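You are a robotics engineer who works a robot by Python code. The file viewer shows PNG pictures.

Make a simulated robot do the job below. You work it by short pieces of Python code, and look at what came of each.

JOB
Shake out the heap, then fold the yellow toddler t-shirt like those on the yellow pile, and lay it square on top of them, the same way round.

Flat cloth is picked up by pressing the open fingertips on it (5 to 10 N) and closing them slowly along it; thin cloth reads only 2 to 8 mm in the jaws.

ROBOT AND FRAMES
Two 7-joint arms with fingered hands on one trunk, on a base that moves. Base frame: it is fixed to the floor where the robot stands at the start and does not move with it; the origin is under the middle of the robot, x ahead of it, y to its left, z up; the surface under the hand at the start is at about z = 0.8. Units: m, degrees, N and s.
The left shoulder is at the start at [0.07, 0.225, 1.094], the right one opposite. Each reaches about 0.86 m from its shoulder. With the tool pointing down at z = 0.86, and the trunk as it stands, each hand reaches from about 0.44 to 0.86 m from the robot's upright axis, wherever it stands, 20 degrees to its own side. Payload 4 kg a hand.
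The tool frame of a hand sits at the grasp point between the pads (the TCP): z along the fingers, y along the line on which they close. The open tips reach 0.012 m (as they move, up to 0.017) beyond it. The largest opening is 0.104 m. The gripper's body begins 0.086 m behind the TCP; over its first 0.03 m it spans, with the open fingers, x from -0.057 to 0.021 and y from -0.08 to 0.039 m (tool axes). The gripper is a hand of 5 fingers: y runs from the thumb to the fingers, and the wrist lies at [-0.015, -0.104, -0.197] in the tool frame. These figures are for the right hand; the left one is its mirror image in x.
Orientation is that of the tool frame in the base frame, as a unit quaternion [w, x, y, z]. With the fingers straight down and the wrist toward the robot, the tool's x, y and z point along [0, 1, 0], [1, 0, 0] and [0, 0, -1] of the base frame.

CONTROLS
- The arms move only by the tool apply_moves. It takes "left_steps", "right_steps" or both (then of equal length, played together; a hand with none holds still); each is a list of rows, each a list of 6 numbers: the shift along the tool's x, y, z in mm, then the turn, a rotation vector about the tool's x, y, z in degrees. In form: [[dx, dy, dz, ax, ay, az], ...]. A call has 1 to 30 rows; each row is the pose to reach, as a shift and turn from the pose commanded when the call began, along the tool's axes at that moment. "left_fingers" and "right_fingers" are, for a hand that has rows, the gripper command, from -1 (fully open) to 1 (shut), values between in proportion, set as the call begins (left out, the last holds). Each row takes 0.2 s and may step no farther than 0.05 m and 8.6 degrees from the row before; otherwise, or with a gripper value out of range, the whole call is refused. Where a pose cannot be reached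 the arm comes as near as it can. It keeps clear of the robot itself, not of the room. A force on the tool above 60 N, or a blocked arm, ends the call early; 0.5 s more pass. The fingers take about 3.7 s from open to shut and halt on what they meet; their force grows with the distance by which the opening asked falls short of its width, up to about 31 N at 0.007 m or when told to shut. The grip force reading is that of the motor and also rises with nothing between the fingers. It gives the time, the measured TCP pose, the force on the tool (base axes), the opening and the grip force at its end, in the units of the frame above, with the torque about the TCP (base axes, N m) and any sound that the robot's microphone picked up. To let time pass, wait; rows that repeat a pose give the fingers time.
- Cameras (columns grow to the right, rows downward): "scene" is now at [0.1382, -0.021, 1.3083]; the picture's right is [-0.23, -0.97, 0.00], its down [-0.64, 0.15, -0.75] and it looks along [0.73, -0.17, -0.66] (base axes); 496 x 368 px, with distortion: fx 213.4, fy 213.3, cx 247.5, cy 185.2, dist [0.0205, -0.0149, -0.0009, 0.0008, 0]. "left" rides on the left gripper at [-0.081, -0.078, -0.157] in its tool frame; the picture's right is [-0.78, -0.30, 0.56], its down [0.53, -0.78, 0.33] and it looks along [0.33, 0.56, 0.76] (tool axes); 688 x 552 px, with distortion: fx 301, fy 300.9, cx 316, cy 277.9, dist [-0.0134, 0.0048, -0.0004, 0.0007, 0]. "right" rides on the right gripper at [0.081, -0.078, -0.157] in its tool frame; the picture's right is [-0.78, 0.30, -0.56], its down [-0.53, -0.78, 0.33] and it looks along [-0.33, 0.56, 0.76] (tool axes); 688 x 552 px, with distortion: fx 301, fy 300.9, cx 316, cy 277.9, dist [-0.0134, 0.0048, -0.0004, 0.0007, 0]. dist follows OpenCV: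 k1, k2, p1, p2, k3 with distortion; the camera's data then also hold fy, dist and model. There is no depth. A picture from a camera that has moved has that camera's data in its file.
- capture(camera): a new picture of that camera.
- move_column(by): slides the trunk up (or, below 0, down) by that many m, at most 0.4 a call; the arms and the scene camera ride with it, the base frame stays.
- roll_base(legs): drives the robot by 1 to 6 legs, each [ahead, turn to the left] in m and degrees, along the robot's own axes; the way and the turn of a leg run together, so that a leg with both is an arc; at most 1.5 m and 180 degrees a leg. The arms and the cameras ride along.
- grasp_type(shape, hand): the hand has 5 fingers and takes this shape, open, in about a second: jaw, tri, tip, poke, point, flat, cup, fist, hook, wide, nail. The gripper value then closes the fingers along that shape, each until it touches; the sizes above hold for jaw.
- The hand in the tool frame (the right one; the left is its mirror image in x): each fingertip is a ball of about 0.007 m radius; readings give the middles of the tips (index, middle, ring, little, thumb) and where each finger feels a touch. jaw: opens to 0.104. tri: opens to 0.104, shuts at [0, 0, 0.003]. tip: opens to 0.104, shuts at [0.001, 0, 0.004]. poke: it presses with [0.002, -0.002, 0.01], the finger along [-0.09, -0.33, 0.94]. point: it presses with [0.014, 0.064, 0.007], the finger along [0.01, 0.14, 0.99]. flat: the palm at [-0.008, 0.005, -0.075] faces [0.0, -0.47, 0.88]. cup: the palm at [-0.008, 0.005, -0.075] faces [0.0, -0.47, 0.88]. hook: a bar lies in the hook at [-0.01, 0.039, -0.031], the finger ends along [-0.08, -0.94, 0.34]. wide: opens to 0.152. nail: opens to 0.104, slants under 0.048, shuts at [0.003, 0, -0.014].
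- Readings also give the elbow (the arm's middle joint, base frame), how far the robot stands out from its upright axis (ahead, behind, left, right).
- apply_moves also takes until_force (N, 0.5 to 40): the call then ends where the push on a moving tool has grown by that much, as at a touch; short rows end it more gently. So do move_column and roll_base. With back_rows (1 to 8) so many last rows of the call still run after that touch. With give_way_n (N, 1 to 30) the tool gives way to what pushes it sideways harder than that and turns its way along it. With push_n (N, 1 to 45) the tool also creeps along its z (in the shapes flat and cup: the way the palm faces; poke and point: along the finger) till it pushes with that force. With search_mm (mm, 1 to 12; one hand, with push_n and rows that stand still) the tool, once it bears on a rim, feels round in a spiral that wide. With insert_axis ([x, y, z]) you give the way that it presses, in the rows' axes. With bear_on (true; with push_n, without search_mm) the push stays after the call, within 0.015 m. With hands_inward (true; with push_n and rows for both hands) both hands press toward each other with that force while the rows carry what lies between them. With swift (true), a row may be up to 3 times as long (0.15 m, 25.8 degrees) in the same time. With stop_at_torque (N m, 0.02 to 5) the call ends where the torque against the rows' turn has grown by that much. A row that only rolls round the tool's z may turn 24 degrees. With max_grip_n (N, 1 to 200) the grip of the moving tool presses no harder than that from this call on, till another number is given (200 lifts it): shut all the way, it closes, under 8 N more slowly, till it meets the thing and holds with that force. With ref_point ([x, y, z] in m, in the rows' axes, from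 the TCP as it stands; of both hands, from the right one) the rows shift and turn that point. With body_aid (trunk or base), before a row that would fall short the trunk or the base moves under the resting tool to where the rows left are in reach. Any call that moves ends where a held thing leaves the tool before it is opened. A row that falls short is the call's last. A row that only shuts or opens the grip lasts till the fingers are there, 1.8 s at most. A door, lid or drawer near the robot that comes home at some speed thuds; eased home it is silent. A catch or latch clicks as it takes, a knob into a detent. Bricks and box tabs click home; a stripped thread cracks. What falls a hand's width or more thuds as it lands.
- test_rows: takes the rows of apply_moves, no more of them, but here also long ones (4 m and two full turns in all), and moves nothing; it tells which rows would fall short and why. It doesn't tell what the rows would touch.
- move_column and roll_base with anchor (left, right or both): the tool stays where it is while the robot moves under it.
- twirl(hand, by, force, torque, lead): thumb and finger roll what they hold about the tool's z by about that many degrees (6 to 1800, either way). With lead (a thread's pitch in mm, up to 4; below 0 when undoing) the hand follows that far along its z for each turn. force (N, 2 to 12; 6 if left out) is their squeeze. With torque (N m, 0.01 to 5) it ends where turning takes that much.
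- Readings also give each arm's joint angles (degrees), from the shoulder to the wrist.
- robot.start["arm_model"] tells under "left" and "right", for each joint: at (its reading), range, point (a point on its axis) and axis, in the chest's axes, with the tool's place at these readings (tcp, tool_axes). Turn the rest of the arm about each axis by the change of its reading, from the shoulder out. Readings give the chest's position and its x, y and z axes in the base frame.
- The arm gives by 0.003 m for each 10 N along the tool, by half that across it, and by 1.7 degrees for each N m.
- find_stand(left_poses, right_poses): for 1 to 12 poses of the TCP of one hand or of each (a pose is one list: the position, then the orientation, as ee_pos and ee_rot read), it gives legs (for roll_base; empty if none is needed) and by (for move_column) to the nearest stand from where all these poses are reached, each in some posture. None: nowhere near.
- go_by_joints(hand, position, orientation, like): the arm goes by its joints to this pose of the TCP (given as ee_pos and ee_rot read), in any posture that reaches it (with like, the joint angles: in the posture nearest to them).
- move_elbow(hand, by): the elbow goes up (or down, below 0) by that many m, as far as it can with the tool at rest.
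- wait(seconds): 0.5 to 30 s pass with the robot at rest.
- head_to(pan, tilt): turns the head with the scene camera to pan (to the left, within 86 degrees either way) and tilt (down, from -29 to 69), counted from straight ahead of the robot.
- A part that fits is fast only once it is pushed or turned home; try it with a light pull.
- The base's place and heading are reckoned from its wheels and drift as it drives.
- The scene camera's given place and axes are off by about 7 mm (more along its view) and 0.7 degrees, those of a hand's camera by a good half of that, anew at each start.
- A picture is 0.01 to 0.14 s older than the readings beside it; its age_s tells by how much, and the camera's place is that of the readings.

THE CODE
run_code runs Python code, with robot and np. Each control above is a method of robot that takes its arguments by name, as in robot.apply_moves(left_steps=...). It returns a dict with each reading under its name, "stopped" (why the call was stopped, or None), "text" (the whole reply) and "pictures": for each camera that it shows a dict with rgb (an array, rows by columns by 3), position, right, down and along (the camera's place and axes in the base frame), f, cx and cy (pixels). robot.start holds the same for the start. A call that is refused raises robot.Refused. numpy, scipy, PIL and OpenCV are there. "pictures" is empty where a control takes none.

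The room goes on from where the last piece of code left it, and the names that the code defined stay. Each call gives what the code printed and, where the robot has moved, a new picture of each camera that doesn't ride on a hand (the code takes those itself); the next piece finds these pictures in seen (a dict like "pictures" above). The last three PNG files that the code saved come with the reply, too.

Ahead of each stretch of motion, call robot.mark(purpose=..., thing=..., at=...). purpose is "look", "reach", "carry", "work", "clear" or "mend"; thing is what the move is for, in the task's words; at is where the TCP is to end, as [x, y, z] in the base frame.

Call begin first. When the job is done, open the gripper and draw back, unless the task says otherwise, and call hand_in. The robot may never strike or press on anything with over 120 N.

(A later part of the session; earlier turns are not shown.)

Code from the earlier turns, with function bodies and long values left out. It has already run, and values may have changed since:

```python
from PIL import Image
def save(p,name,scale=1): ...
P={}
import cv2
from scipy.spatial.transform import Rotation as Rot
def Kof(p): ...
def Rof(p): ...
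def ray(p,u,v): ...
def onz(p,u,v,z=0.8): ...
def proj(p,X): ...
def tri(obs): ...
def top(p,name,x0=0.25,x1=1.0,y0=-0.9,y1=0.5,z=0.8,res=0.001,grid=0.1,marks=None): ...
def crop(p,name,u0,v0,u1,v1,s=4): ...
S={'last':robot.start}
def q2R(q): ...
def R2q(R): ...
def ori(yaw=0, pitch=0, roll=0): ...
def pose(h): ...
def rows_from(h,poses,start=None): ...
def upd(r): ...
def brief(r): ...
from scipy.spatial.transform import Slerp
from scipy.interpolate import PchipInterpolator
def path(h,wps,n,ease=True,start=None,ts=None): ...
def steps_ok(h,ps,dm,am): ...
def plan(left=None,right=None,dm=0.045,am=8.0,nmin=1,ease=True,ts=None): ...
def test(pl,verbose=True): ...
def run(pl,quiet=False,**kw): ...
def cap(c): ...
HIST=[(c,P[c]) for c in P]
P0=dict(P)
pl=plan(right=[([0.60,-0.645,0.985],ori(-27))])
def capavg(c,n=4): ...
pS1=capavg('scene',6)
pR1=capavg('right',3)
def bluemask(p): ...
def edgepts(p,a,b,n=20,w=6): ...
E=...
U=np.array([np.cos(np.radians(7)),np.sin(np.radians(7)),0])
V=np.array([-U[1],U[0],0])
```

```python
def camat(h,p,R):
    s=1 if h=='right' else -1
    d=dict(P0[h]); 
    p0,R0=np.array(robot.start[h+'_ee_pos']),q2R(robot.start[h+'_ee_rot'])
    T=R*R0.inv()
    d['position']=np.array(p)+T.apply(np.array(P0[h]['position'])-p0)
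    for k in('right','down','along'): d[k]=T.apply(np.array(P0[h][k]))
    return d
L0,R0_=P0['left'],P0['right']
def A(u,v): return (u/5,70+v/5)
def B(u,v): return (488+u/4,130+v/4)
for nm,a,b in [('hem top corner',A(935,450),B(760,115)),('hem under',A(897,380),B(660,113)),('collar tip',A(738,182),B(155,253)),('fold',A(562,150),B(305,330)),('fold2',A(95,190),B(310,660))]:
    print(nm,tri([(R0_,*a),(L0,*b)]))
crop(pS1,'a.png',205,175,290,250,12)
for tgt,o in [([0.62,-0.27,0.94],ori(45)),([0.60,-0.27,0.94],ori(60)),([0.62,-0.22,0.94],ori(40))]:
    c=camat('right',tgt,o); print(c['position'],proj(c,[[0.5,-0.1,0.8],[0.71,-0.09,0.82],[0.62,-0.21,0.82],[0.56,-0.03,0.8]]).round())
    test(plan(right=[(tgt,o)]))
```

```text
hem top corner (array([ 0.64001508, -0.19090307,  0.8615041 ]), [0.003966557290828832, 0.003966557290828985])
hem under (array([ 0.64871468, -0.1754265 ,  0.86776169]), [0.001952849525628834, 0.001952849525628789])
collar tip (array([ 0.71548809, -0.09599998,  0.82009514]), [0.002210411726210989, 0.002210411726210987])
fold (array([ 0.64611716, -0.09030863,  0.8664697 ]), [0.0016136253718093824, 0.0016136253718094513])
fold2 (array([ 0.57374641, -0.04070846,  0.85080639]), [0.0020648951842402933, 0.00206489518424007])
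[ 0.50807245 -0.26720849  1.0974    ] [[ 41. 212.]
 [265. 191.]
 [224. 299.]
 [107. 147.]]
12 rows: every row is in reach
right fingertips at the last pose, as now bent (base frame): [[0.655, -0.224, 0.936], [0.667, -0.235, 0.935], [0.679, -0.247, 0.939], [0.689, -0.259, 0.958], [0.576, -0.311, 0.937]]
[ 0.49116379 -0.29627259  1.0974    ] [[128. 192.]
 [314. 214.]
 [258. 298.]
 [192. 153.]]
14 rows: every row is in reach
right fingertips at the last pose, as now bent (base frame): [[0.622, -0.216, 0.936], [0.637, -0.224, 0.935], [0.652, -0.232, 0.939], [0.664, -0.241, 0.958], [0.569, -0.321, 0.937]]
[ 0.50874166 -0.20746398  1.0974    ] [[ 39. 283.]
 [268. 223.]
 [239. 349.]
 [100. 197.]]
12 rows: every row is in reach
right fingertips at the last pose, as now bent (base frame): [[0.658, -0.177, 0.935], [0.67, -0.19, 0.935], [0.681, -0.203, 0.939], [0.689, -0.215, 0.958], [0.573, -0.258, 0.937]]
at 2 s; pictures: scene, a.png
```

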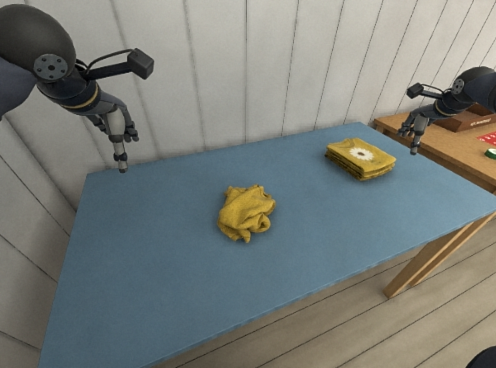

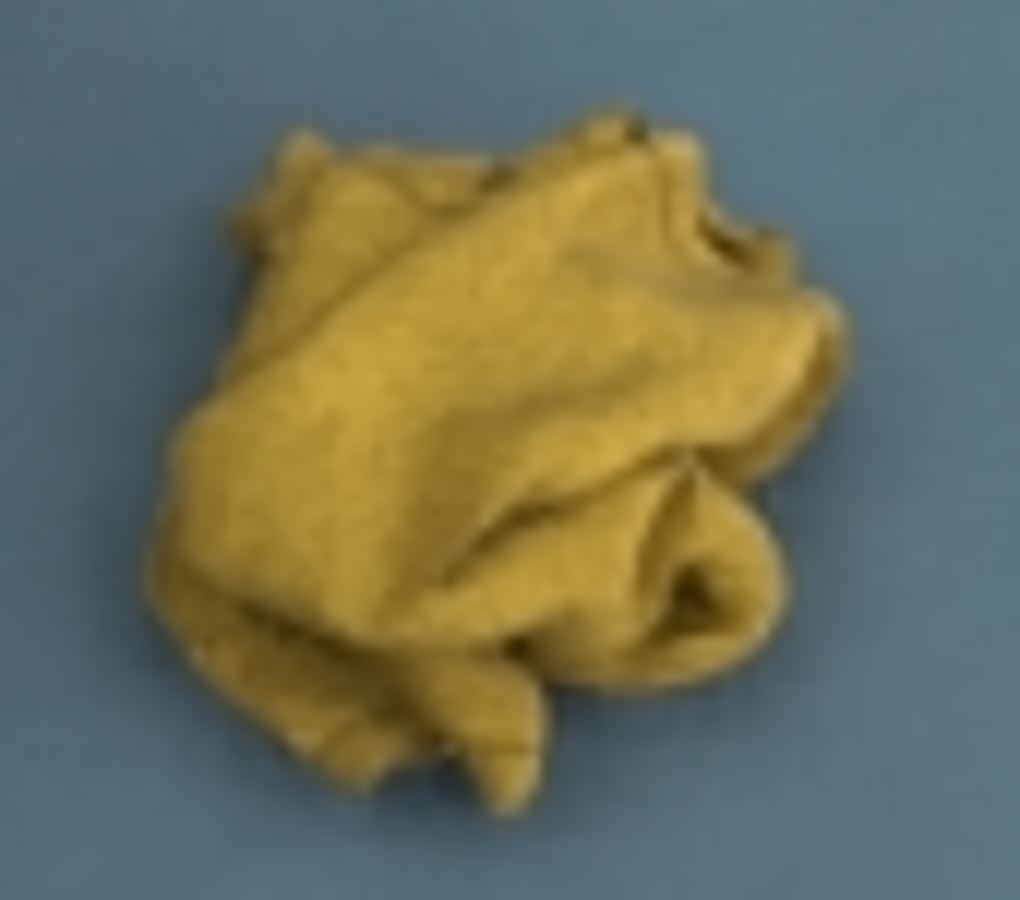

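```python
tgt=[0.62,-0.27,0.94]
pl=plan(right=[(tgt,ori(45))])
robot.mark(purpose='reach',thing='yellow t-shirt',at=tgt)
run(pl,right_fingers=-0.3)
pR2=capavg('right',3); save(pR2,'a.png',1.5); crop(pR2,'b.png',0,90,320,370,4)
```

```text
t 5.4 stopped None
  left [0.5679, 0.1284, 1.0802] [-0.001, 0.707, 0.708, -0.001] F [0.8, 0.7, 0.4] w 0.1036 g 0.0 elb [0.344, 0.401, 1.151] j [100.5, 35.4, -70.5, 100.0, 69.5, -96.8, 59.8]
  right [0.6178, -0.2693, 0.9381] [0.0, 0.382, 0.924, -0.001] F [0.0, -0.3, -0.1] w 0.0683 g 0.1 elb [0.271, -0.464, 1.2] j [-58.7, 131.0, 48.7, 83.9, 129.9, -42.7, -29.7]
  * right joints allow a turn about the tool's z of: [30.0, -40.0]
at 5 s; pictures: scene, a.png, b.png
```

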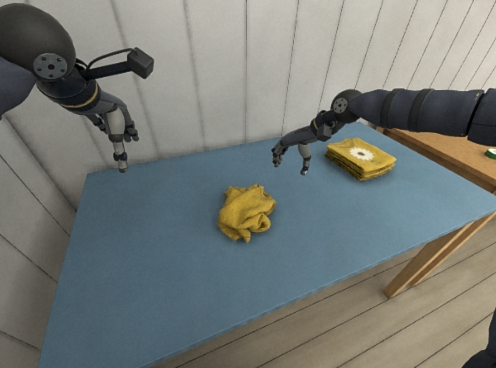

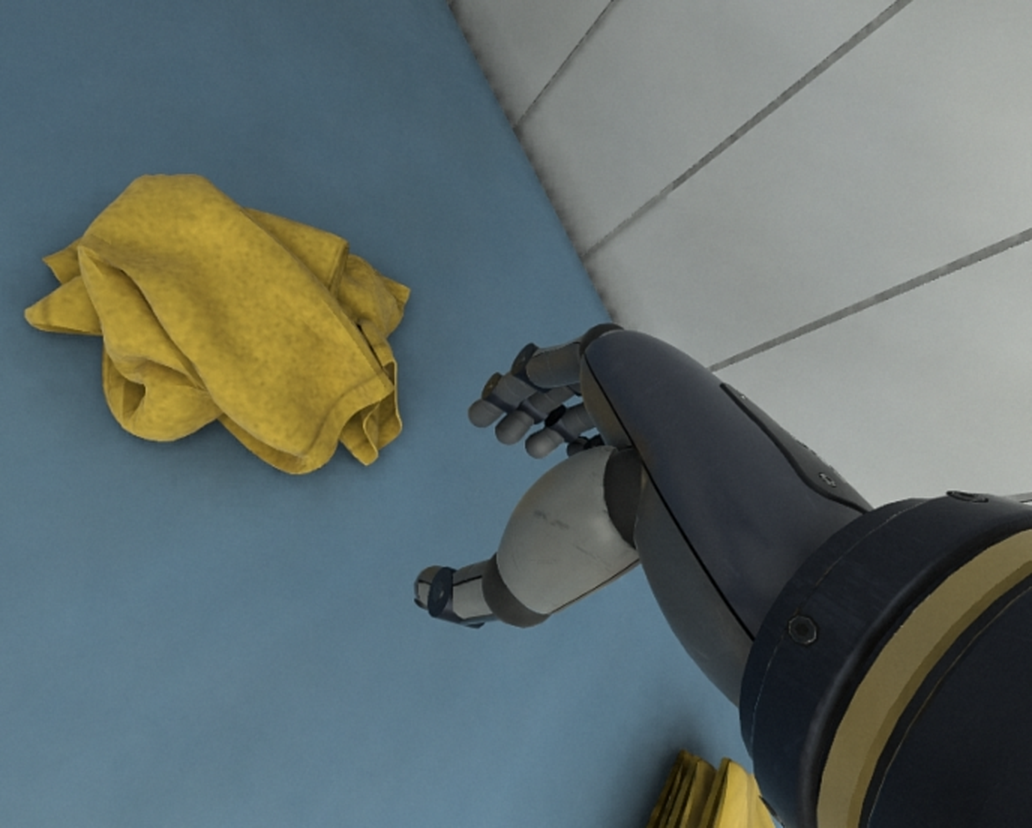

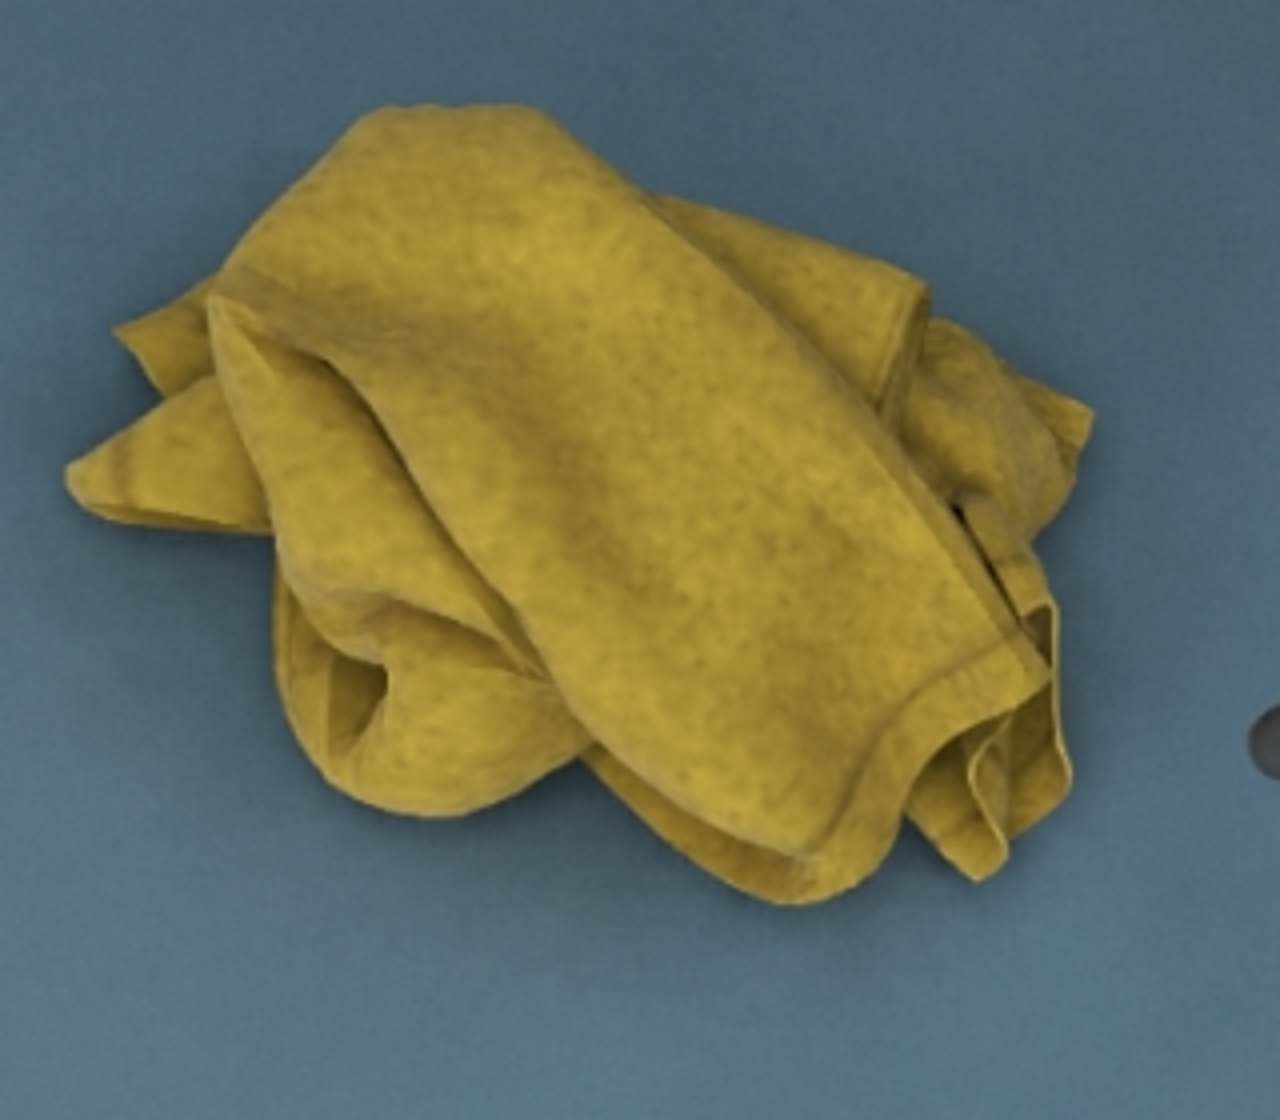

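```python
def C(u,v): return (u/4,90+v/4)
def D(u,v): return (205+u/12,175+v/12)
for nm,o in [('top corner',[(R0_,*A(937,460)),(L0,*B(765,115)),(pR2,*C(1048,672))]),
             ('seam/stitch',[(R0_,*A(886,420)),(L0,*B(700,142)),(pR2,*C(1018,640))]),
             ('2nd corner',[(R0_,*A(897,380)),(L0,*B(660,113)),(pR2,*C(1053,603))]),
             ('valley',[(R0_,*A(895,555)),(L0,*B(750,188)),(pR2,*C(925,765))]),
             ('low corner',[(R0_,*A(998,643)),(pR2,*C(980,882))]),
             ('sleeve tip',[(R0_,*A(90,752)),(pR2,*C(66,468))]),
             ('sleeve2',[(L0,*B(665,908)),(pR2,*C(113,331))]),
             ('collar',[(R0_,*A(738,182)),(L0,*B(155,253)),(pR2,*C(1096,412))]),
             ('fold',[(R0_,*A(566,150)),(L0,*B(330,323)),(pR2,*C(926,285))])]:
    X,e=tri(o); print(nm,X.round(4),np.round(e,4))
print(S['last']['right_fingertips'])
crop(pR2,'a.png',430,480,560,552,8)
```

```text
top corner [ 0.6411 -0.1915  0.8619] [0.0027 0.0056 0.0047]
seam/stitch [ 0.6413 -0.1793  0.8606] [0.0021 0.0031 0.0016]
2nd corner [ 0.649  -0.1754  0.868 ] [0.0016 0.0023 0.0007]
valley [ 0.6319 -0.1952  0.8262] [0.0027 0.0021 0.0047]
low corner [ 0.6326 -0.228   0.8234] [0.0005 0.0005]
sleeve tip [ 0.4844 -0.103   0.8094] [0.0003 0.0003]
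sleeve2 [ 0.4946 -0.0695  0.8062] [0.0007 0.0007]
collar [ 0.7155 -0.0959  0.8208] [0.0019 0.0025 0.0009]
fold [ 0.6423 -0.0935  0.8716] [0.0017 0.0018 0.0001]
[[0.0053, 0.0409, 0.0035], [-0.0112, 0.0409, 0.0038], [-0.0271, 0.0415, 0.0006], [-0.041, 0.0426, -0.0129], [0.0001, -0.042, 0.0026]]
at 5 s; pictures: a.png
```

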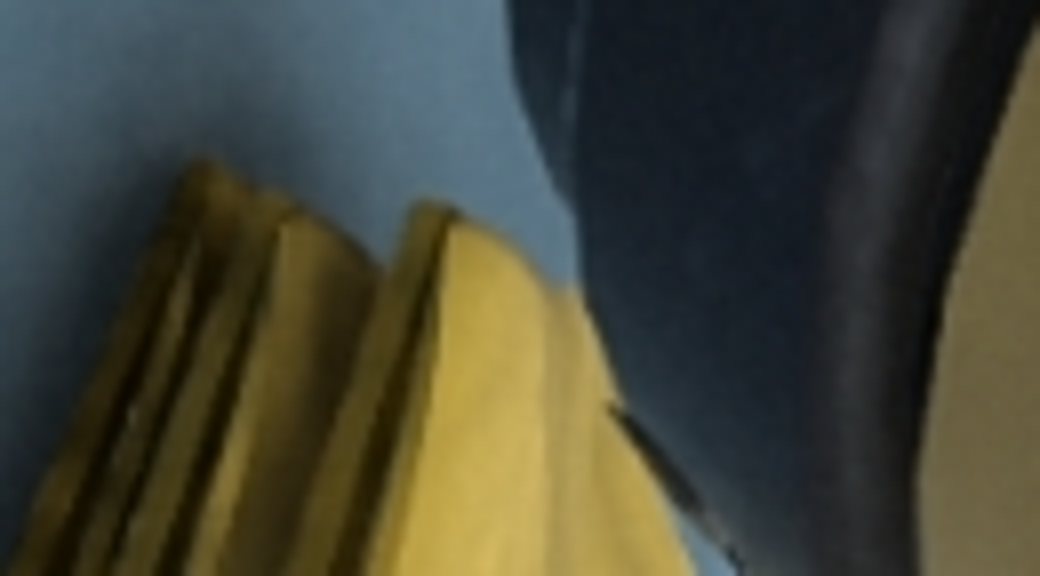

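```python
def gcmd(w): return float(np.clip(1-2*w/0.104,-1,1))
def tips(h):
    p,R=pose(h); return p+R.apply(np.array(S['last'][h+'_fingertips']))
def overlay(p,pts,name,box=None,s=3,rad=None):
    im=Image.fromarray(p['rgb']); box=box or (0,0,im.width,im.height)
    im=np.array(im.crop(box).resize((int((box[2]-box[0])*s),int((box[3]-box[1])*s)),Image.BICUBIC))
    for i,(u,v) in enumerate(proj(p,pts)):
        c=(int((u+0.5-box[0])*s),int((v+0.5-box[1])*s)); cv2.circle(im,c,4,(255,0,0),1); cv2.putText(im,str(i),(c[0]+5,c[1]-5),0,0.5,(255,0,0),1)
    Image.fromarray(im).save(name)
print(tri([(R0_,*A(997,530)),(pR2,*C(1070,780))]))
tgt=[0.635,-0.224,0.858]
pl=plan(right=[([0.633,-0.24,0.885],ori(26)),(tgt,ori(20))],dm=0.025,am=6)
if test(pl):
    robot.mark(purpose='reach',thing='yellow t-shirt',at=tgt)
    run(pl,right_fingers=gcmd(0.035))
    pR3=capavg('right',2); print(tips('right').round(4))
    overlay(pR3,np.r_[tips('right'),[[0.6411,-0.1915,0.8619],[0.649,-0.1754,0.868]]],'a.png',(120,160,460,460),3.5)
```

```text
(array([ 0.6622958 , -0.20910874,  0.82844924]), [0.0007619410715392639, 0.0007619410715394347])
6 rows: every row is in reach
right fingertips at the last pose, as now bent (base frame): [[0.672, -0.204, 0.855], [0.677, -0.22, 0.855], [0.683, -0.235, 0.859], [0.69, -0.249, 0.872], [0.596, -0.239, 0.856]]
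t 7.1 stopped None
  left [0.568, 0.128, 1.0802] [-0.001, 0.707, 0.708, -0.001] F [0.1, 0.7, -0.6] w 0.1036 g 0.0 elb [0.344, 0.401, 1.151] j [100.5, 35.4, -70.6, 100.1, 69.5, -96.8, 59.9]
  right [0.6355, -0.2239, 0.8579] [-0.002, 0.573, 0.82, -0.001] F [-0.4, -1.7, 0.6] w 0.0353 g 0.1 elb [0.317, -0.397, 1.23] j [-57.7, 146.8, 30.4, 91.1, 99.6, -19.1, 31.9]
  * right joints allow a turn about the tool's z of: [0.0, 0.0]
[[ 0.6563 -0.2099  0.8541]
 [ 0.6625 -0.2259  0.8551]
 [ 0.6678 -0.2404  0.8577]
 [ 0.6753 -0.2542  0.8696]
 [ 0.6119 -0.2324  0.855 ]]
at 7 s; pictures: scene, a.png
```

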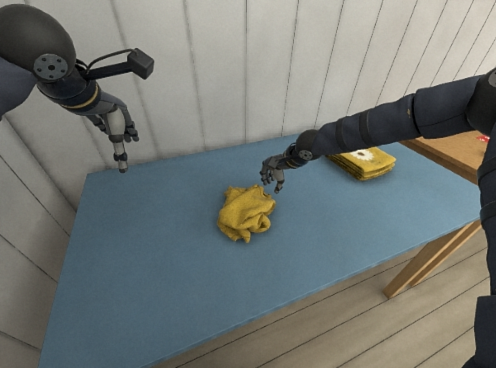

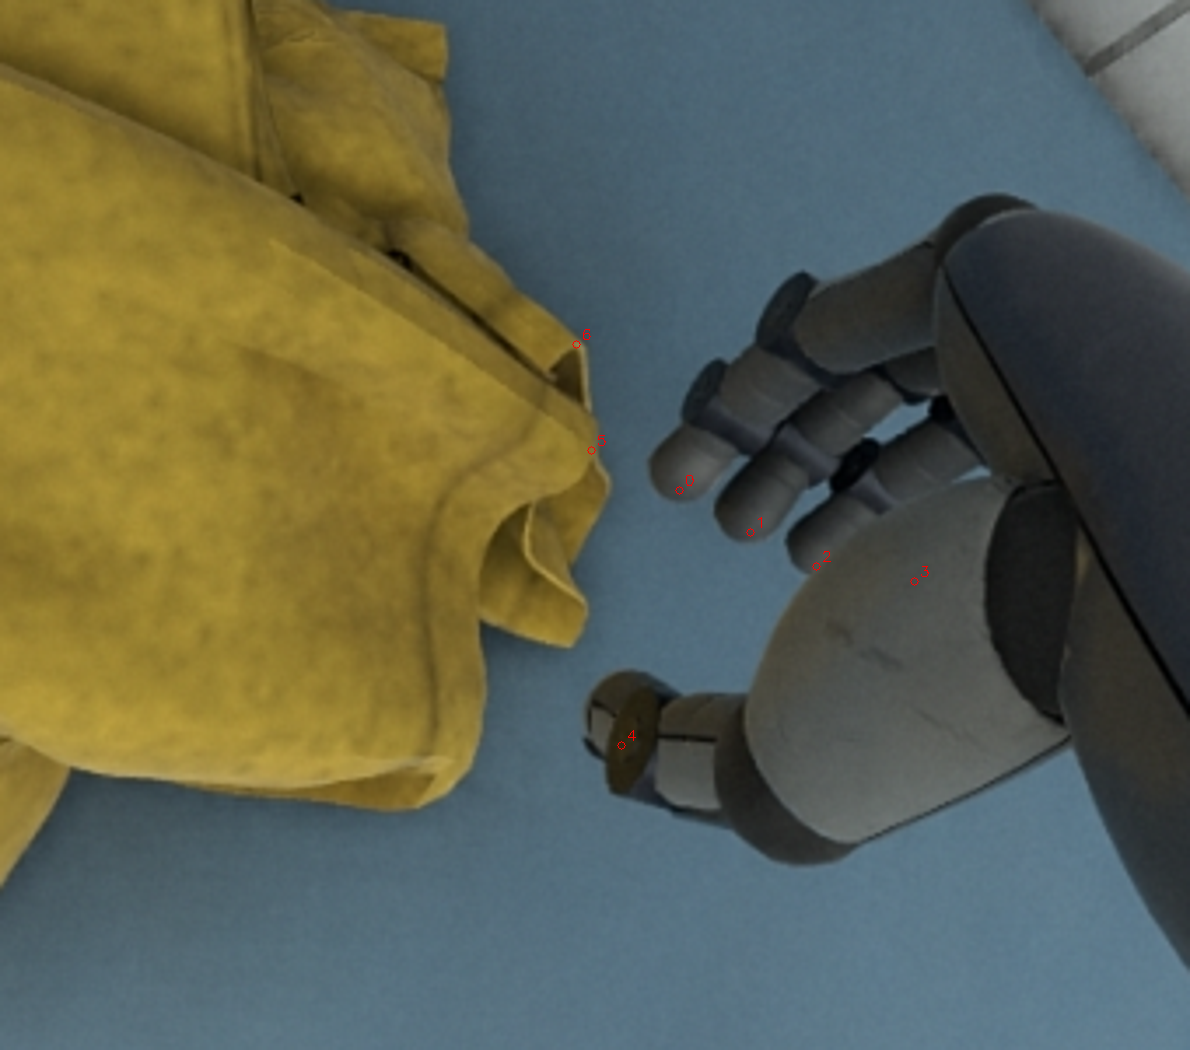

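```python
from scipy.optimize import least_squares
AM=robot.start['arm_model']
def fk(h,q,chest=None):
    m=AM[h]; R=np.eye(3); t=np.zeros(3); pts=[]
    for i in range(7):
        p=np.array(m['point'][i]); a=np.array(m['axis'][i]); a=a/np.linalg.norm(a)
        pts.append(R@p+t)
        th=np.radians(q[i]-m['at'][i]); Kx=np.array([[0,-a[2],a[1]],[a[2],0,-a[0]],[-a[1],a[0],0]])
        Ri=np.eye(3)+np.sin(th)*Kx+(1-np.cos(th))*Kx@Kx
        t=R@(p-Ri@p)+t; R=R@Ri
    if chest is None: c=np.array(S['last']['chest position']); Cx=np.array(S['last']['chest axes']).T
    else: c,Cx=chest
    return c+Cx@(R@np.array(m['tcp'])+t), Cx@R@np.array(m['tool_axes']).T, c+np.array(pts)@Cx.T
def ik(h,p,R,q0,chest=None,wq=0.00002):
    rg=np.array(AM[h]['range']); Rm=R.as_matrix(); q0=np.clip(q0,rg[:,0]+0.01,rg[:,1]-0.01)
    def f(q):
        a,B_,_=fk(h,q,chest); E=B_@Rm.T
        return np.r_[a-p,0.15*Rot.from_matrix(E).as_rotvec(),wq*(q-q0)]
    s=least_squares(f,q0,bounds=(rg[:,0],rg[:,1]),x_scale=50,max_nfev=60)
    return s.x,np.linalg.norm(s.fun[:6])
def margin(h,q):
    rg=np.array(AM[h]['range']); return np.minimum(q-rg[:,0],rg[:,1]-q).min()
def iks(h,p,R,n=25,chest=None,seed=0):
    rg=np.array(AM[h]['range']); rs=np.random.RandomState(seed); out=[]
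    for i in range(n):
        q,e=ik(h,np.array(p),R,rs.uniform(rg[:,0],rg[:,1]),chest,1e-6)
        if e<0.001: out.append(q)
    return sorted(out,key=lambda q:q[0])
q=np.array(S['last']['right_joint angles']); print(fk('right',q)[0],pose('right')[0])
for q in iks('right',*pose('right'),40): print(q.round(),fk('right',q)[2][3].round(2),round(margin('right',q)))
for h in AM: print(h,fk(h,np.zeros(7))[2].round(3),fk(h,np.zeros(7))[0].round(3))
```

```text
[ 0.63547243 -0.22402753  0.85834822] [ 0.6355 -0.2239  0.8579]
[-66. 139.  46.  91.  88. -30.  33.] [ 0.31 -0.43  1.19] 0
[-58. 147.  30.  91. 100. -19.  31.] [ 0.32 -0.4   1.23] 0
[ 41.   9.  -1.  91.  21. -97. -14.] [ 0.3  -0.28  0.86] 18
[  42.   15.   -7.   91. -152.   94.  172.] [ 0.3  -0.31  0.87] 0
[  43.   -6.   15.   91.    3. -100.  -30.] [ 0.31 -0.19  0.87] 15
[ 45.  26. -20.  91.  39. -88.   2.] [ 0.29 -0.36  0.89] 27
[  46.  -13.   23.   91.   -5. -100.  -38.] [ 0.31 -0.16  0.88] 10
[  48.   33.  -30.   91. -134.   82. -172.] [ 0.29 -0.4   0.92] 0
[ 48.  33. -30.  91.  46. -82.   8.] [ 0.29 -0.4   0.92] 33
[ 49.  33. -31.  91.  46. -82.   9.] [ 0.29 -0.4   0.92] 33
[  50.   35.  -33.   91. -132.   80. -170.] [ 0.29 -0.4   0.93] 2
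[ 50. -21.  35.  91. 164.  98. 132.] [ 0.32 -0.12  0.91] 0
[ 50. -21.  35.  91. 164.  98. 132.] [ 0.32 -0.12  0.91] 0
[  51.   36.  -36.   91. -131.   79. -169.] [ 0.29 -0.41  0.93] 3
[ 51.  36. -36.  91.  49. -79.  11.] [ 0.29 -0.41  0.93] 36
[ 51.  37. -37.  91.  50. -78.  11.] [ 0.29 -0.41  0.94] 37
[ 52. -23.  37.  91. -18. -98. -50.] [ 0.32 -0.11  0.92] 0
[ 54.  40. -42.  91.  53. -75.  14.] [ 0.29 -0.43  0.95] 40
[  63.   45.  -57.   91. -120.   68. -161.] [ 0.29 -0.45  0.99] 11
[  63.   45.  -58.   91. -120.   68. -161.] [ 0.29 -0.45  0.99] 11
[  76.   49.  -77.   91. -113.   59. -156.] [ 0.3  -0.46  1.04] 16
[ 80.  49. -82.  91.  69. -56.  26.] [ 0.3  -0.46  1.06] 53
[ 82.  50. -85.  91.  69. -55.  26.] [ 0.3  -0.46  1.06] 53
[ 87.  50. -93.  91.  72. -52.  28.] [ 0.3  -0.46  1.08] 53
[  90.   49.  -97.   91. -107.   50. -152.] [ 0.3  -0.46  1.09] 20
[ 91.  49. -97.  91.  74. -49.  29.] [ 0.3  -0.46  1.09] 50
[  95.   49. -104.   91. -104.   46. -150.] [ 0.3  -0.46  1.11] 22
[119. -23. 143.  91. 105.  47.  84.] [ 0.35 -0.11  1.23] 0
[ 119.   37. -143.   91.  -86.   24. -147.] [ 0.31 -0.41  1.21] 4
[119. -23. 143.  91. 105.  47.  84.] [ 0.35 -0.11  1.23] 0
[121. -20. 147.  91. 102.  44.  83.] [ 0.35 -0.12  1.24] 0
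[121. -20. 147.  91. 102.  44.  83.] [ 0.35 -0.12  1.24] 0
left [[0.07  0.155 1.094]
 [0.07  0.225 1.094]
 [0.07  0.225 0.995]
 [0.09  0.225 0.764]
 [0.07  0.225 0.665]
 [0.07  0.225 0.454]
 [0.07  0.225 0.399]] [0.035 0.21  0.234]
right [[ 0.07  -0.155  1.094]
 [ 0.07  -0.225  1.094]
 [ 0.07  -0.225  0.995]
 [ 0.09  -0.225  0.764]
 [ 0.07  -0.225  0.665]
 [ 0.07  -0.225  0.454]
 [ 0.07  -0.225  0.399]] [ 0.035 -0.21   0.234]
at 7 s; pictures: none, as the robot has not moved
```

```python
def best(h,p,R,branch,chest=None):
    seeds={'nat':[[80,49,-82,91,69,-56,26],[50,30,-30,91,40,-80,0],[100,35,-70,100,70,-95,60]],'flip':[[-58,140,30,91,100,-19,31],[13,117,2,125,99,-57,38],[-45,122,24,56,115,-47,13]]}[branch]
    rg=np.array(AM[h]['range'],float); Rm=R.as_matrix(); p=np.array(p,float)
    if branch=='nat': rg[1,1]=88
    else: rg[1,0]=92
    mid=rg.mean(1); half=(rg[:,1]-rg[:,0])/2
    def f(q):
        a,B_,_=fk(h,q,chest)
        return np.r_[a-p,0.15*Rot.from_matrix(B_@Rm.T).as_rotvec(),0.002*((q-mid)/half)**3]
    s=min((least_squares(f,np.array(q0,float),bounds=(rg[:,0],rg[:,1]),x_scale=50,max_nfev=60) for q0 in seeds[:2]),key=lambda s:s.cost)
    return s.x.round(),round(float(np.linalg.norm(s.fun[:6])),4),round(margin(h,s.x))
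for p,o in [([0.6236,-0.1923,0.852],(20,0)),([0.58,-0.12,1.3],(20,0)),([0.58,-0.12,1.3],(20,45)),([0.58,-0.12,1.3],(0,80)),([0.8,-0.16,0.83],(0,20)),([0.45,-0.16,0.83],(0,0)),([0.5,0.1,0.81],(70,0)),([0.8,0.1,0.81],(30,20))]:
    print(p,o); print('   flip',best('right',p,ori(*o),'flip')); print('   nat ',best('right',p,ori(*o),'nat'))
test(plan(right=[([0.6236,-0.1923,0.852],ori(20)),([0.62,-0.18,1.0],ori(20,10)),([0.58,-0.12,1.3],ori(20,45))]))
```

```text
[0.6236, -0.1923, 0.852] (20, 0)
   flip (array([-66., 141.,  46.,  95.,  80., -31.,  45.]), 0.0, 0)
   nat  (array([ 71.,  46., -71.,  95.,  60., -63.,  29.]), 0.0, 49)
[0.58, -0.12, 1.3] (20, 0)
   flip (array([-46., 147.,  90.,  73., 104., -79.,  26.]), 0.0304, 0)
   nat  (array([131.,  22., -84.,  57., 100., -93.,  20.]), 0.0, 22)
[0.58, -0.12, 1.3] (20, 45)
   flip (array([-26., 136.,  60., 106.,  70., -36.,  66.]), 0.0, 11)
   nat  (array([110.,  45., -63., 106.,  58., -66.,  48.]), 0.0, 38)
[0.58, -0.12, 1.3] (0, 80)
   flip (array([-44., 140.,  66., 123.,   3., -80., 107.]), 0.0, 7)
   nat  (array([ 61.,   9., -25., 123., -16., -69.,  28.]), 0.0, 21)
[0.8, -0.16, 0.83] (0, 20)
   flip (array([-66., 147.,  37.,  86.,  19., -19., 119.]), 0.1079, 0)
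   nat  (array([ 60.,  16., -48.,  59.,  17., -49.,  37.]), 0.0, 39)
[0.45, -0.16, 0.83] (0, 0)
   flip (array([-62., 140.,  43., 134.,  43., -61., 110.]), 0.0001, 4)
   nat  (array([ 76.,  53., -89., 134.,  40., -83.,  84.]), 0.0, 10)
[0.5, 0.1, 0.81] (70, 0)
   flip (array([-66., 147.,  49., 118.,  45.,  -7.,  56.]), 0.1255, 0)
   nat  (array([ 67.,  15., -76.,  92.,  66., -61.,   3.]), 0.0, 38)
[0.8, 0.1, 0.81] (30, 20)
   flip (array([-66., 147.,  47.,  97.,  -5., -13., 126.]), 0.2482, 0)
   nat  (array([ 75., -17., -71.,   8.,  75., -21., -12.]), 0.0076, 6)
16 rows: every row is in reach
right fingertips at the last pose, as now bent (base frame): [[0.594, -0.107, 1.315], [0.6, -0.123, 1.316], [0.603, -0.139, 1.318], [0.601, -0.155, 1.328], [0.563, -0.125, 1.28]]
at 7 s; pictures: scene
```

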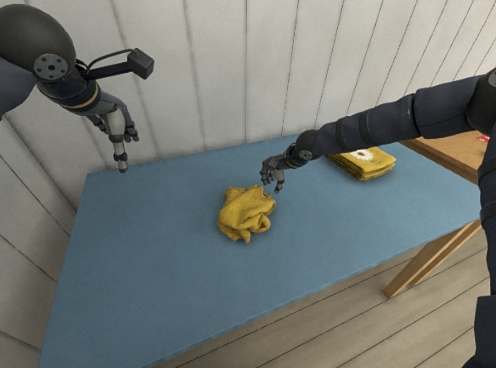

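```python
def hold(h_list,n,**kw):
    return upd(robot.apply_moves(**{h+'_steps':[[0,0,0,0,0,0]]*n for h in h_list},**kw))
tgt=[0.6225,-0.1925,0.852]
robot.mark(purpose='reach',thing='yellow t-shirt',at=tgt)
pl=plan(right=[(tgt,ori(20))],dm=0.012)
run(pl,quiet=True)
pa=cap('right')
r=hold(['right'],3,right_fingers=1); brief(r)
pb=cap('right')
im=np.hstack([np.array(Image.fromarray(p['rgb']).crop((180,190,440,450)).resize((780,780),Image.BICUBIC)) for p in(pa,pb)]); Image.fromarray(im).save('a.png')
```

```text
t 11.1 stopped None
  left [0.5679, 0.1286, 1.0802] [-0.001, 0.707, 0.708, -0.001] F [-0.1, -0.8, 0.2] w 0.1036 g 0.0 elb [0.344, 0.401, 1.151] j [100.5, 35.4, -70.6, 100.0, 69.5, -96.8, 59.8]
  right [0.6228, -0.1934, 0.8528] [0.002, 0.573, 0.82, 0.0] F [0.5, -1.2, -0.7] w 0.0 g 31.1 elb [0.321, -0.396, 1.223] j [-59.5, 146.8, 35.0, 95.3, 83.2, -22.5, 48.5]
  * right joints allow a turn about the tool's z of: [30.0, 0.0]
at 11 s; pictures: scene, a.png
```

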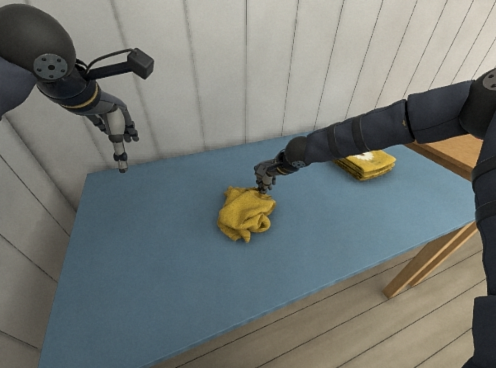

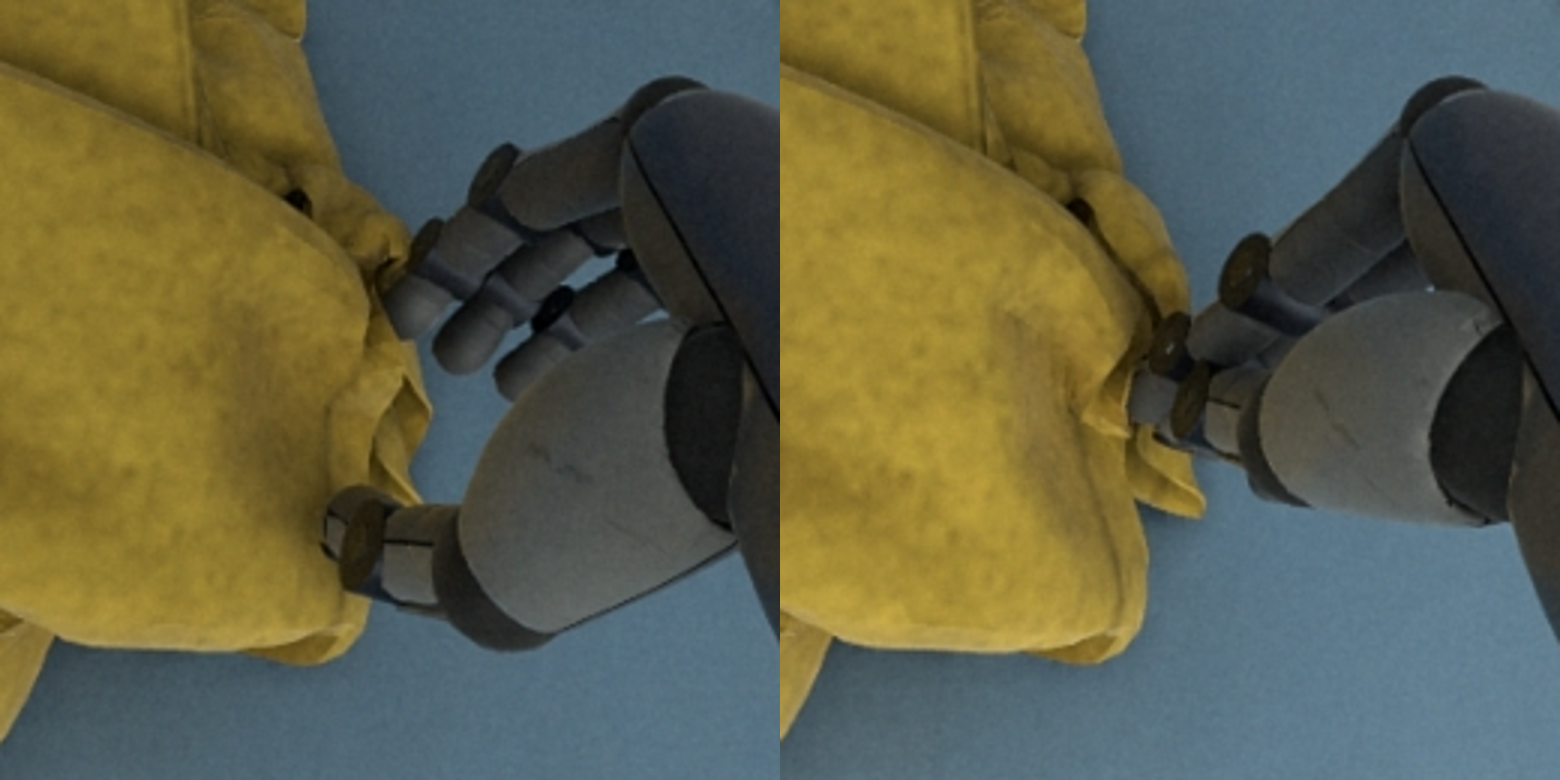

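```python
print(S['last']['text'])
pl_=capavg('left',2); ps=capavg('scene',4)
crop(pl_,'a.png',488,100,688,350,4); crop(ps,'b.png',205,155,300,250,9)
```

```text
clock: 11.1
left_ee_pos: [0.5679, 0.1286, 1.0802]
left_ee_rot: [-0.001, 0.707, 0.708, -0.001]
left_ft_force: [-0.1, -0.8, 0.2]
left_mean force: [-0.08, -0.81, 0.23]
left_moment: [0.02, -0.1, 0.12]
left_width: 0.1036
left_gripper_force: 0.0
left_shape: jaw
left_fingertips: [[-0.0061, 0.0578, 0.0033], [0.0108, 0.0593, 0.0037], [0.0283, 0.0601, -0.0001], [0.0427, 0.0574, -0.0192], [0.0, -0.059, 0.0012]]
left_joint angles: [100.5, 35.4, -70.6, 100.0, 69.5, -96.8, 59.8]
left_elbow: [0.344, 0.401, 1.151]
right_ee_pos: [0.6228, -0.1934, 0.8528]
right_ee_rot: [0.002, 0.573, 0.82, 0.0]
right_ft_force: [0.5, -1.2, -0.7]
right_mean force: [0.54, -1.24, -0.72]
right_moment: [0.22, -0.13, 0.1]
right_width: 0.0
right_gripper_force: 31.1
right_shape: jaw
right_fingertips: [[0.0073, 0.0024, 0.0041], [-0.0106, 0.0027, 0.0048], [-0.027, 0.0005, 0.0007], [-0.0429, 0.0028, -0.0121], [-0.0015, 0.0016, 0.0014]]
right_joint angles: [-59.5, 146.8, 35.0, 95.3, 83.2, -22.5, 48.5]
right_elbow: [0.321, -0.396, 1.223]
right joints allow a turn about the tool's z of: [30.0, 0.0]
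trunk travel left (down, up): [-0.589, 0.351]
robot x, y, heading: [0.0003, -0.0005, -0.3]
stands out: [0.67, 0.27, 0.48, 0.48]
chest position: [0.0002, 0.0, 1.0937]
chest axes: [[1.0, 0.0, -0.0002], [0.0, 1.0, 0.0], [0.0002, 0.0, 1.0]]
head pan, tilt: [-13.4, 41.0]
at 14 s; pictures: a.png, b.png
```

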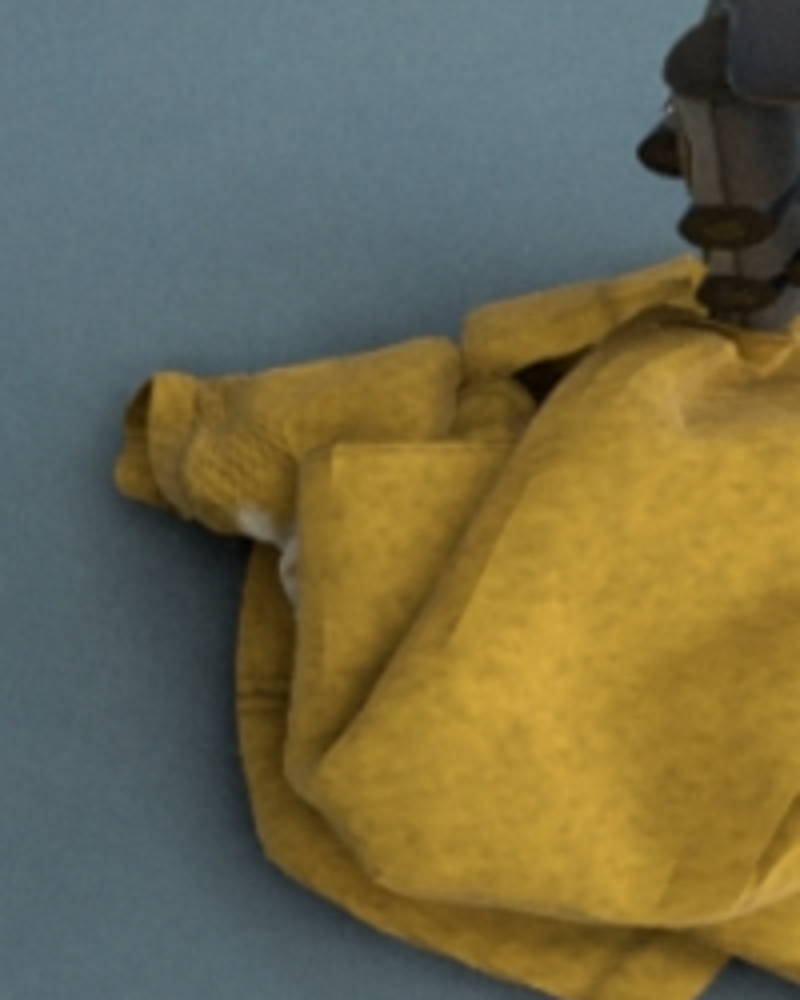

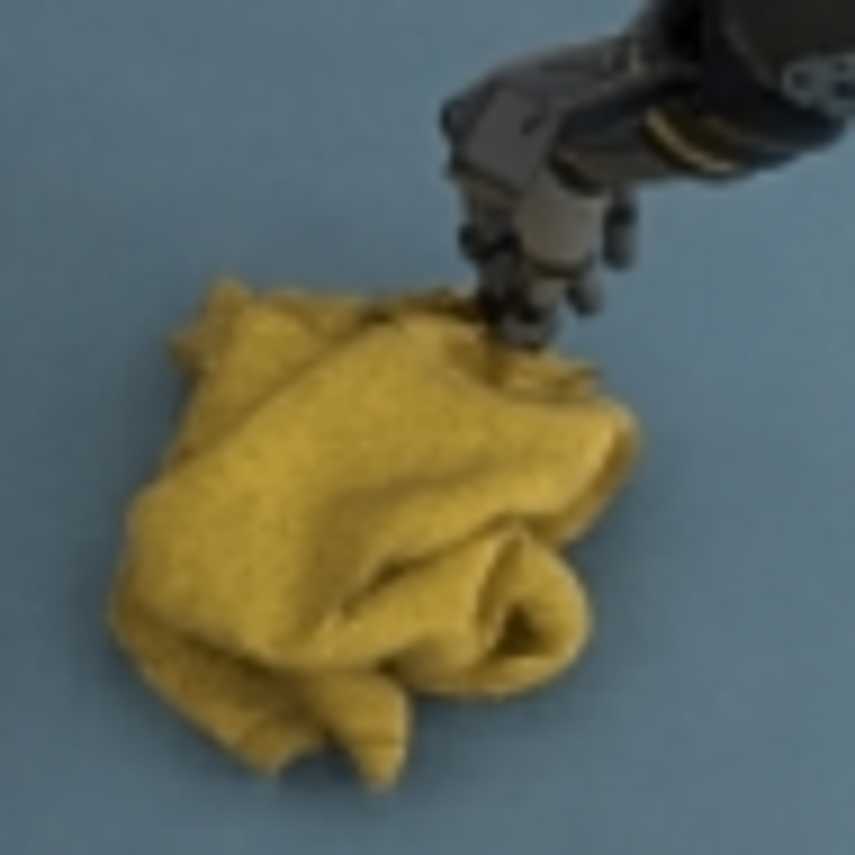

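```python
robot.mark(purpose='mend',thing='yellow t-shirt',at=[0.62,-0.21,0.95])
pl=plan(right=[([0.61,-0.225,0.90],ori(20)),([0.56,-0.30,1.0],ori(15,10))])
run(pl,right_fingers=gcmd(0.07),quiet=True)
tgt=np.array([0.62,-0.205,0.945]); o=ori(25)
like=best('right',tgt,o,'nat')[0]; print(like)
try:
    r=upd(robot.go_by_joints(hand='right',position=[float(v) for v in tgt],orientation=R2q(o),like=[float(v) for v in like])); brief(r)
except robot.Refused as e: print('refused',e); brief(S['last'])
pR4=capavg('right',2); save(pR4,'a.png',2)
```

```text
[ 85.  49. -74.  94.  75. -67.  21.]
t 20.0 stopped None
  left [0.5679, 0.1287, 1.0803] [-0.001, 0.707, 0.708, -0.001] F [0.0, 0.5, 0.6] w 0.1036 g 0.1 elb [0.344, 0.401, 1.151] j [100.6, 35.4, -70.5, 99.9, 69.6, -96.9, 59.8]
  right [0.6199, -0.2049, 0.9446] [0.001, 0.539, 0.842, -0.001] F [-1.0, 0.4, 0.3] w 0.0693 g 0.0 elb [0.302, -0.46, 1.072] j [83.3, 48.6, -71.9, 94.3, 73.6, -68.5, 20.7]
at 20 s; pictures: scene, a.png
```

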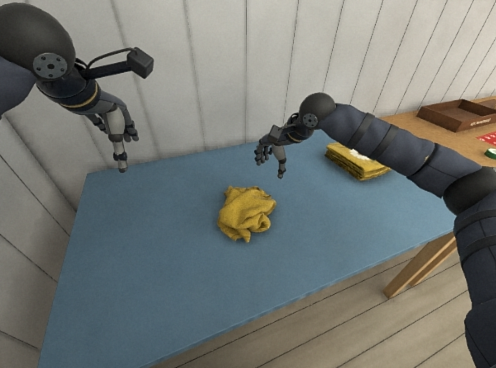

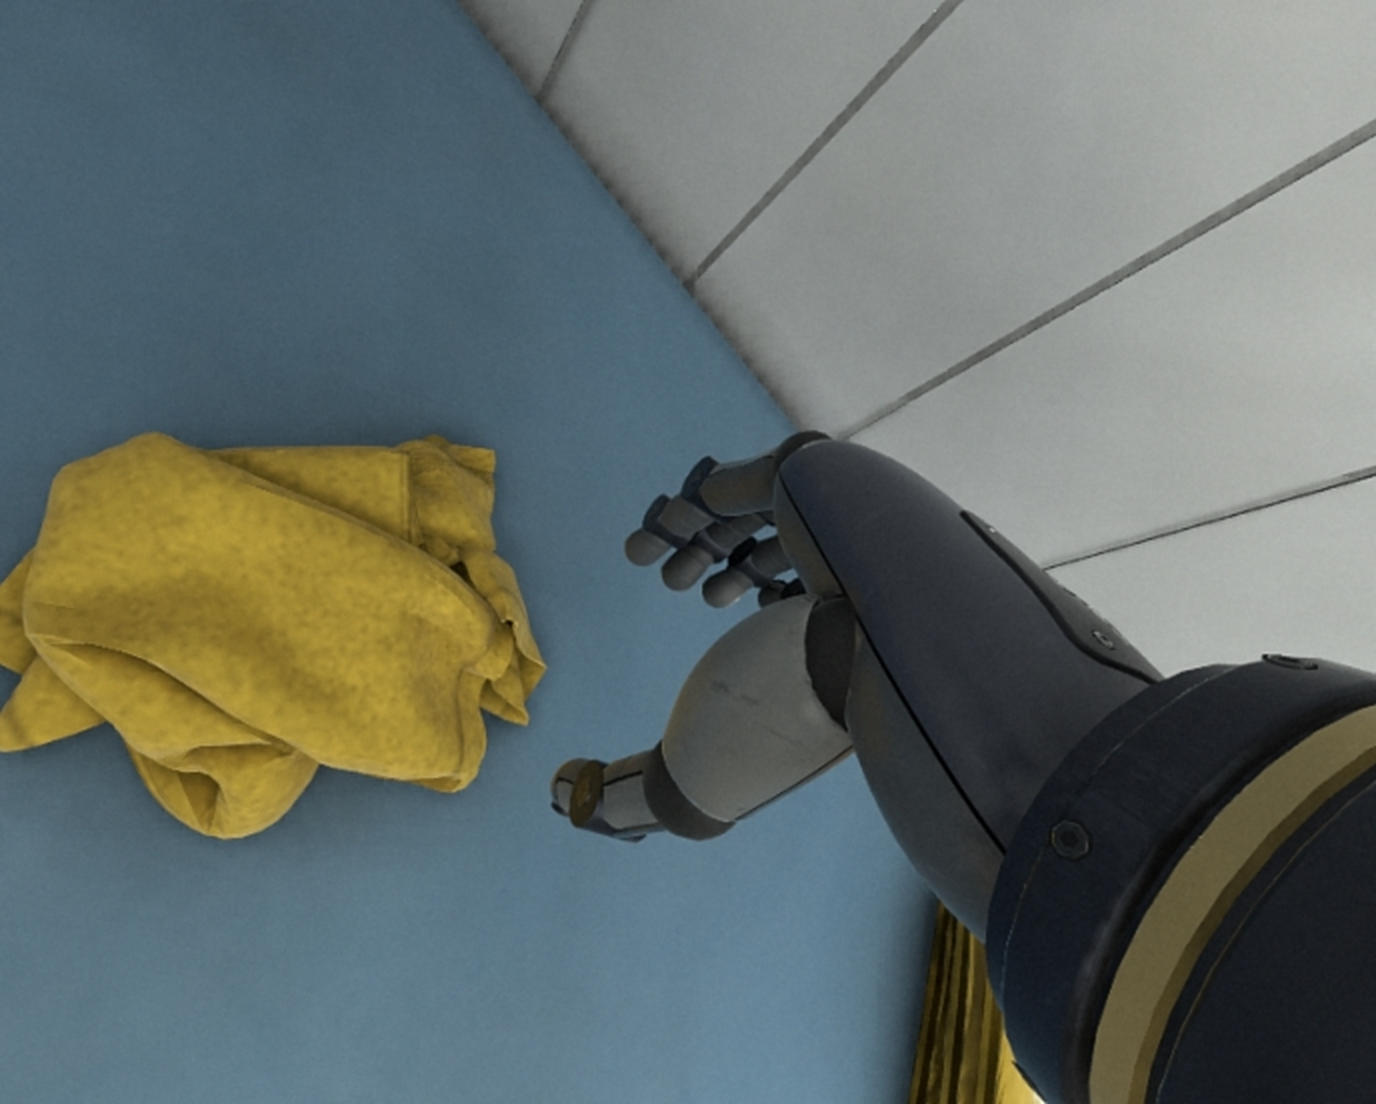

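```python
pl_=capavg('left',3)
g=[[0.62,-0.14,0.86],[0.63,-0.16,0.855],[0.635,-0.18,0.85],[0.655,-0.16,0.855],[0.66,-0.2,0.83]]
overlay(pR4,g,'a.png',(170,240,290,400),7); overlay(pl_,g,'b.png',(588,120,688,240),8)
```

```text
at 20 s; pictures: a.png, b.png
```

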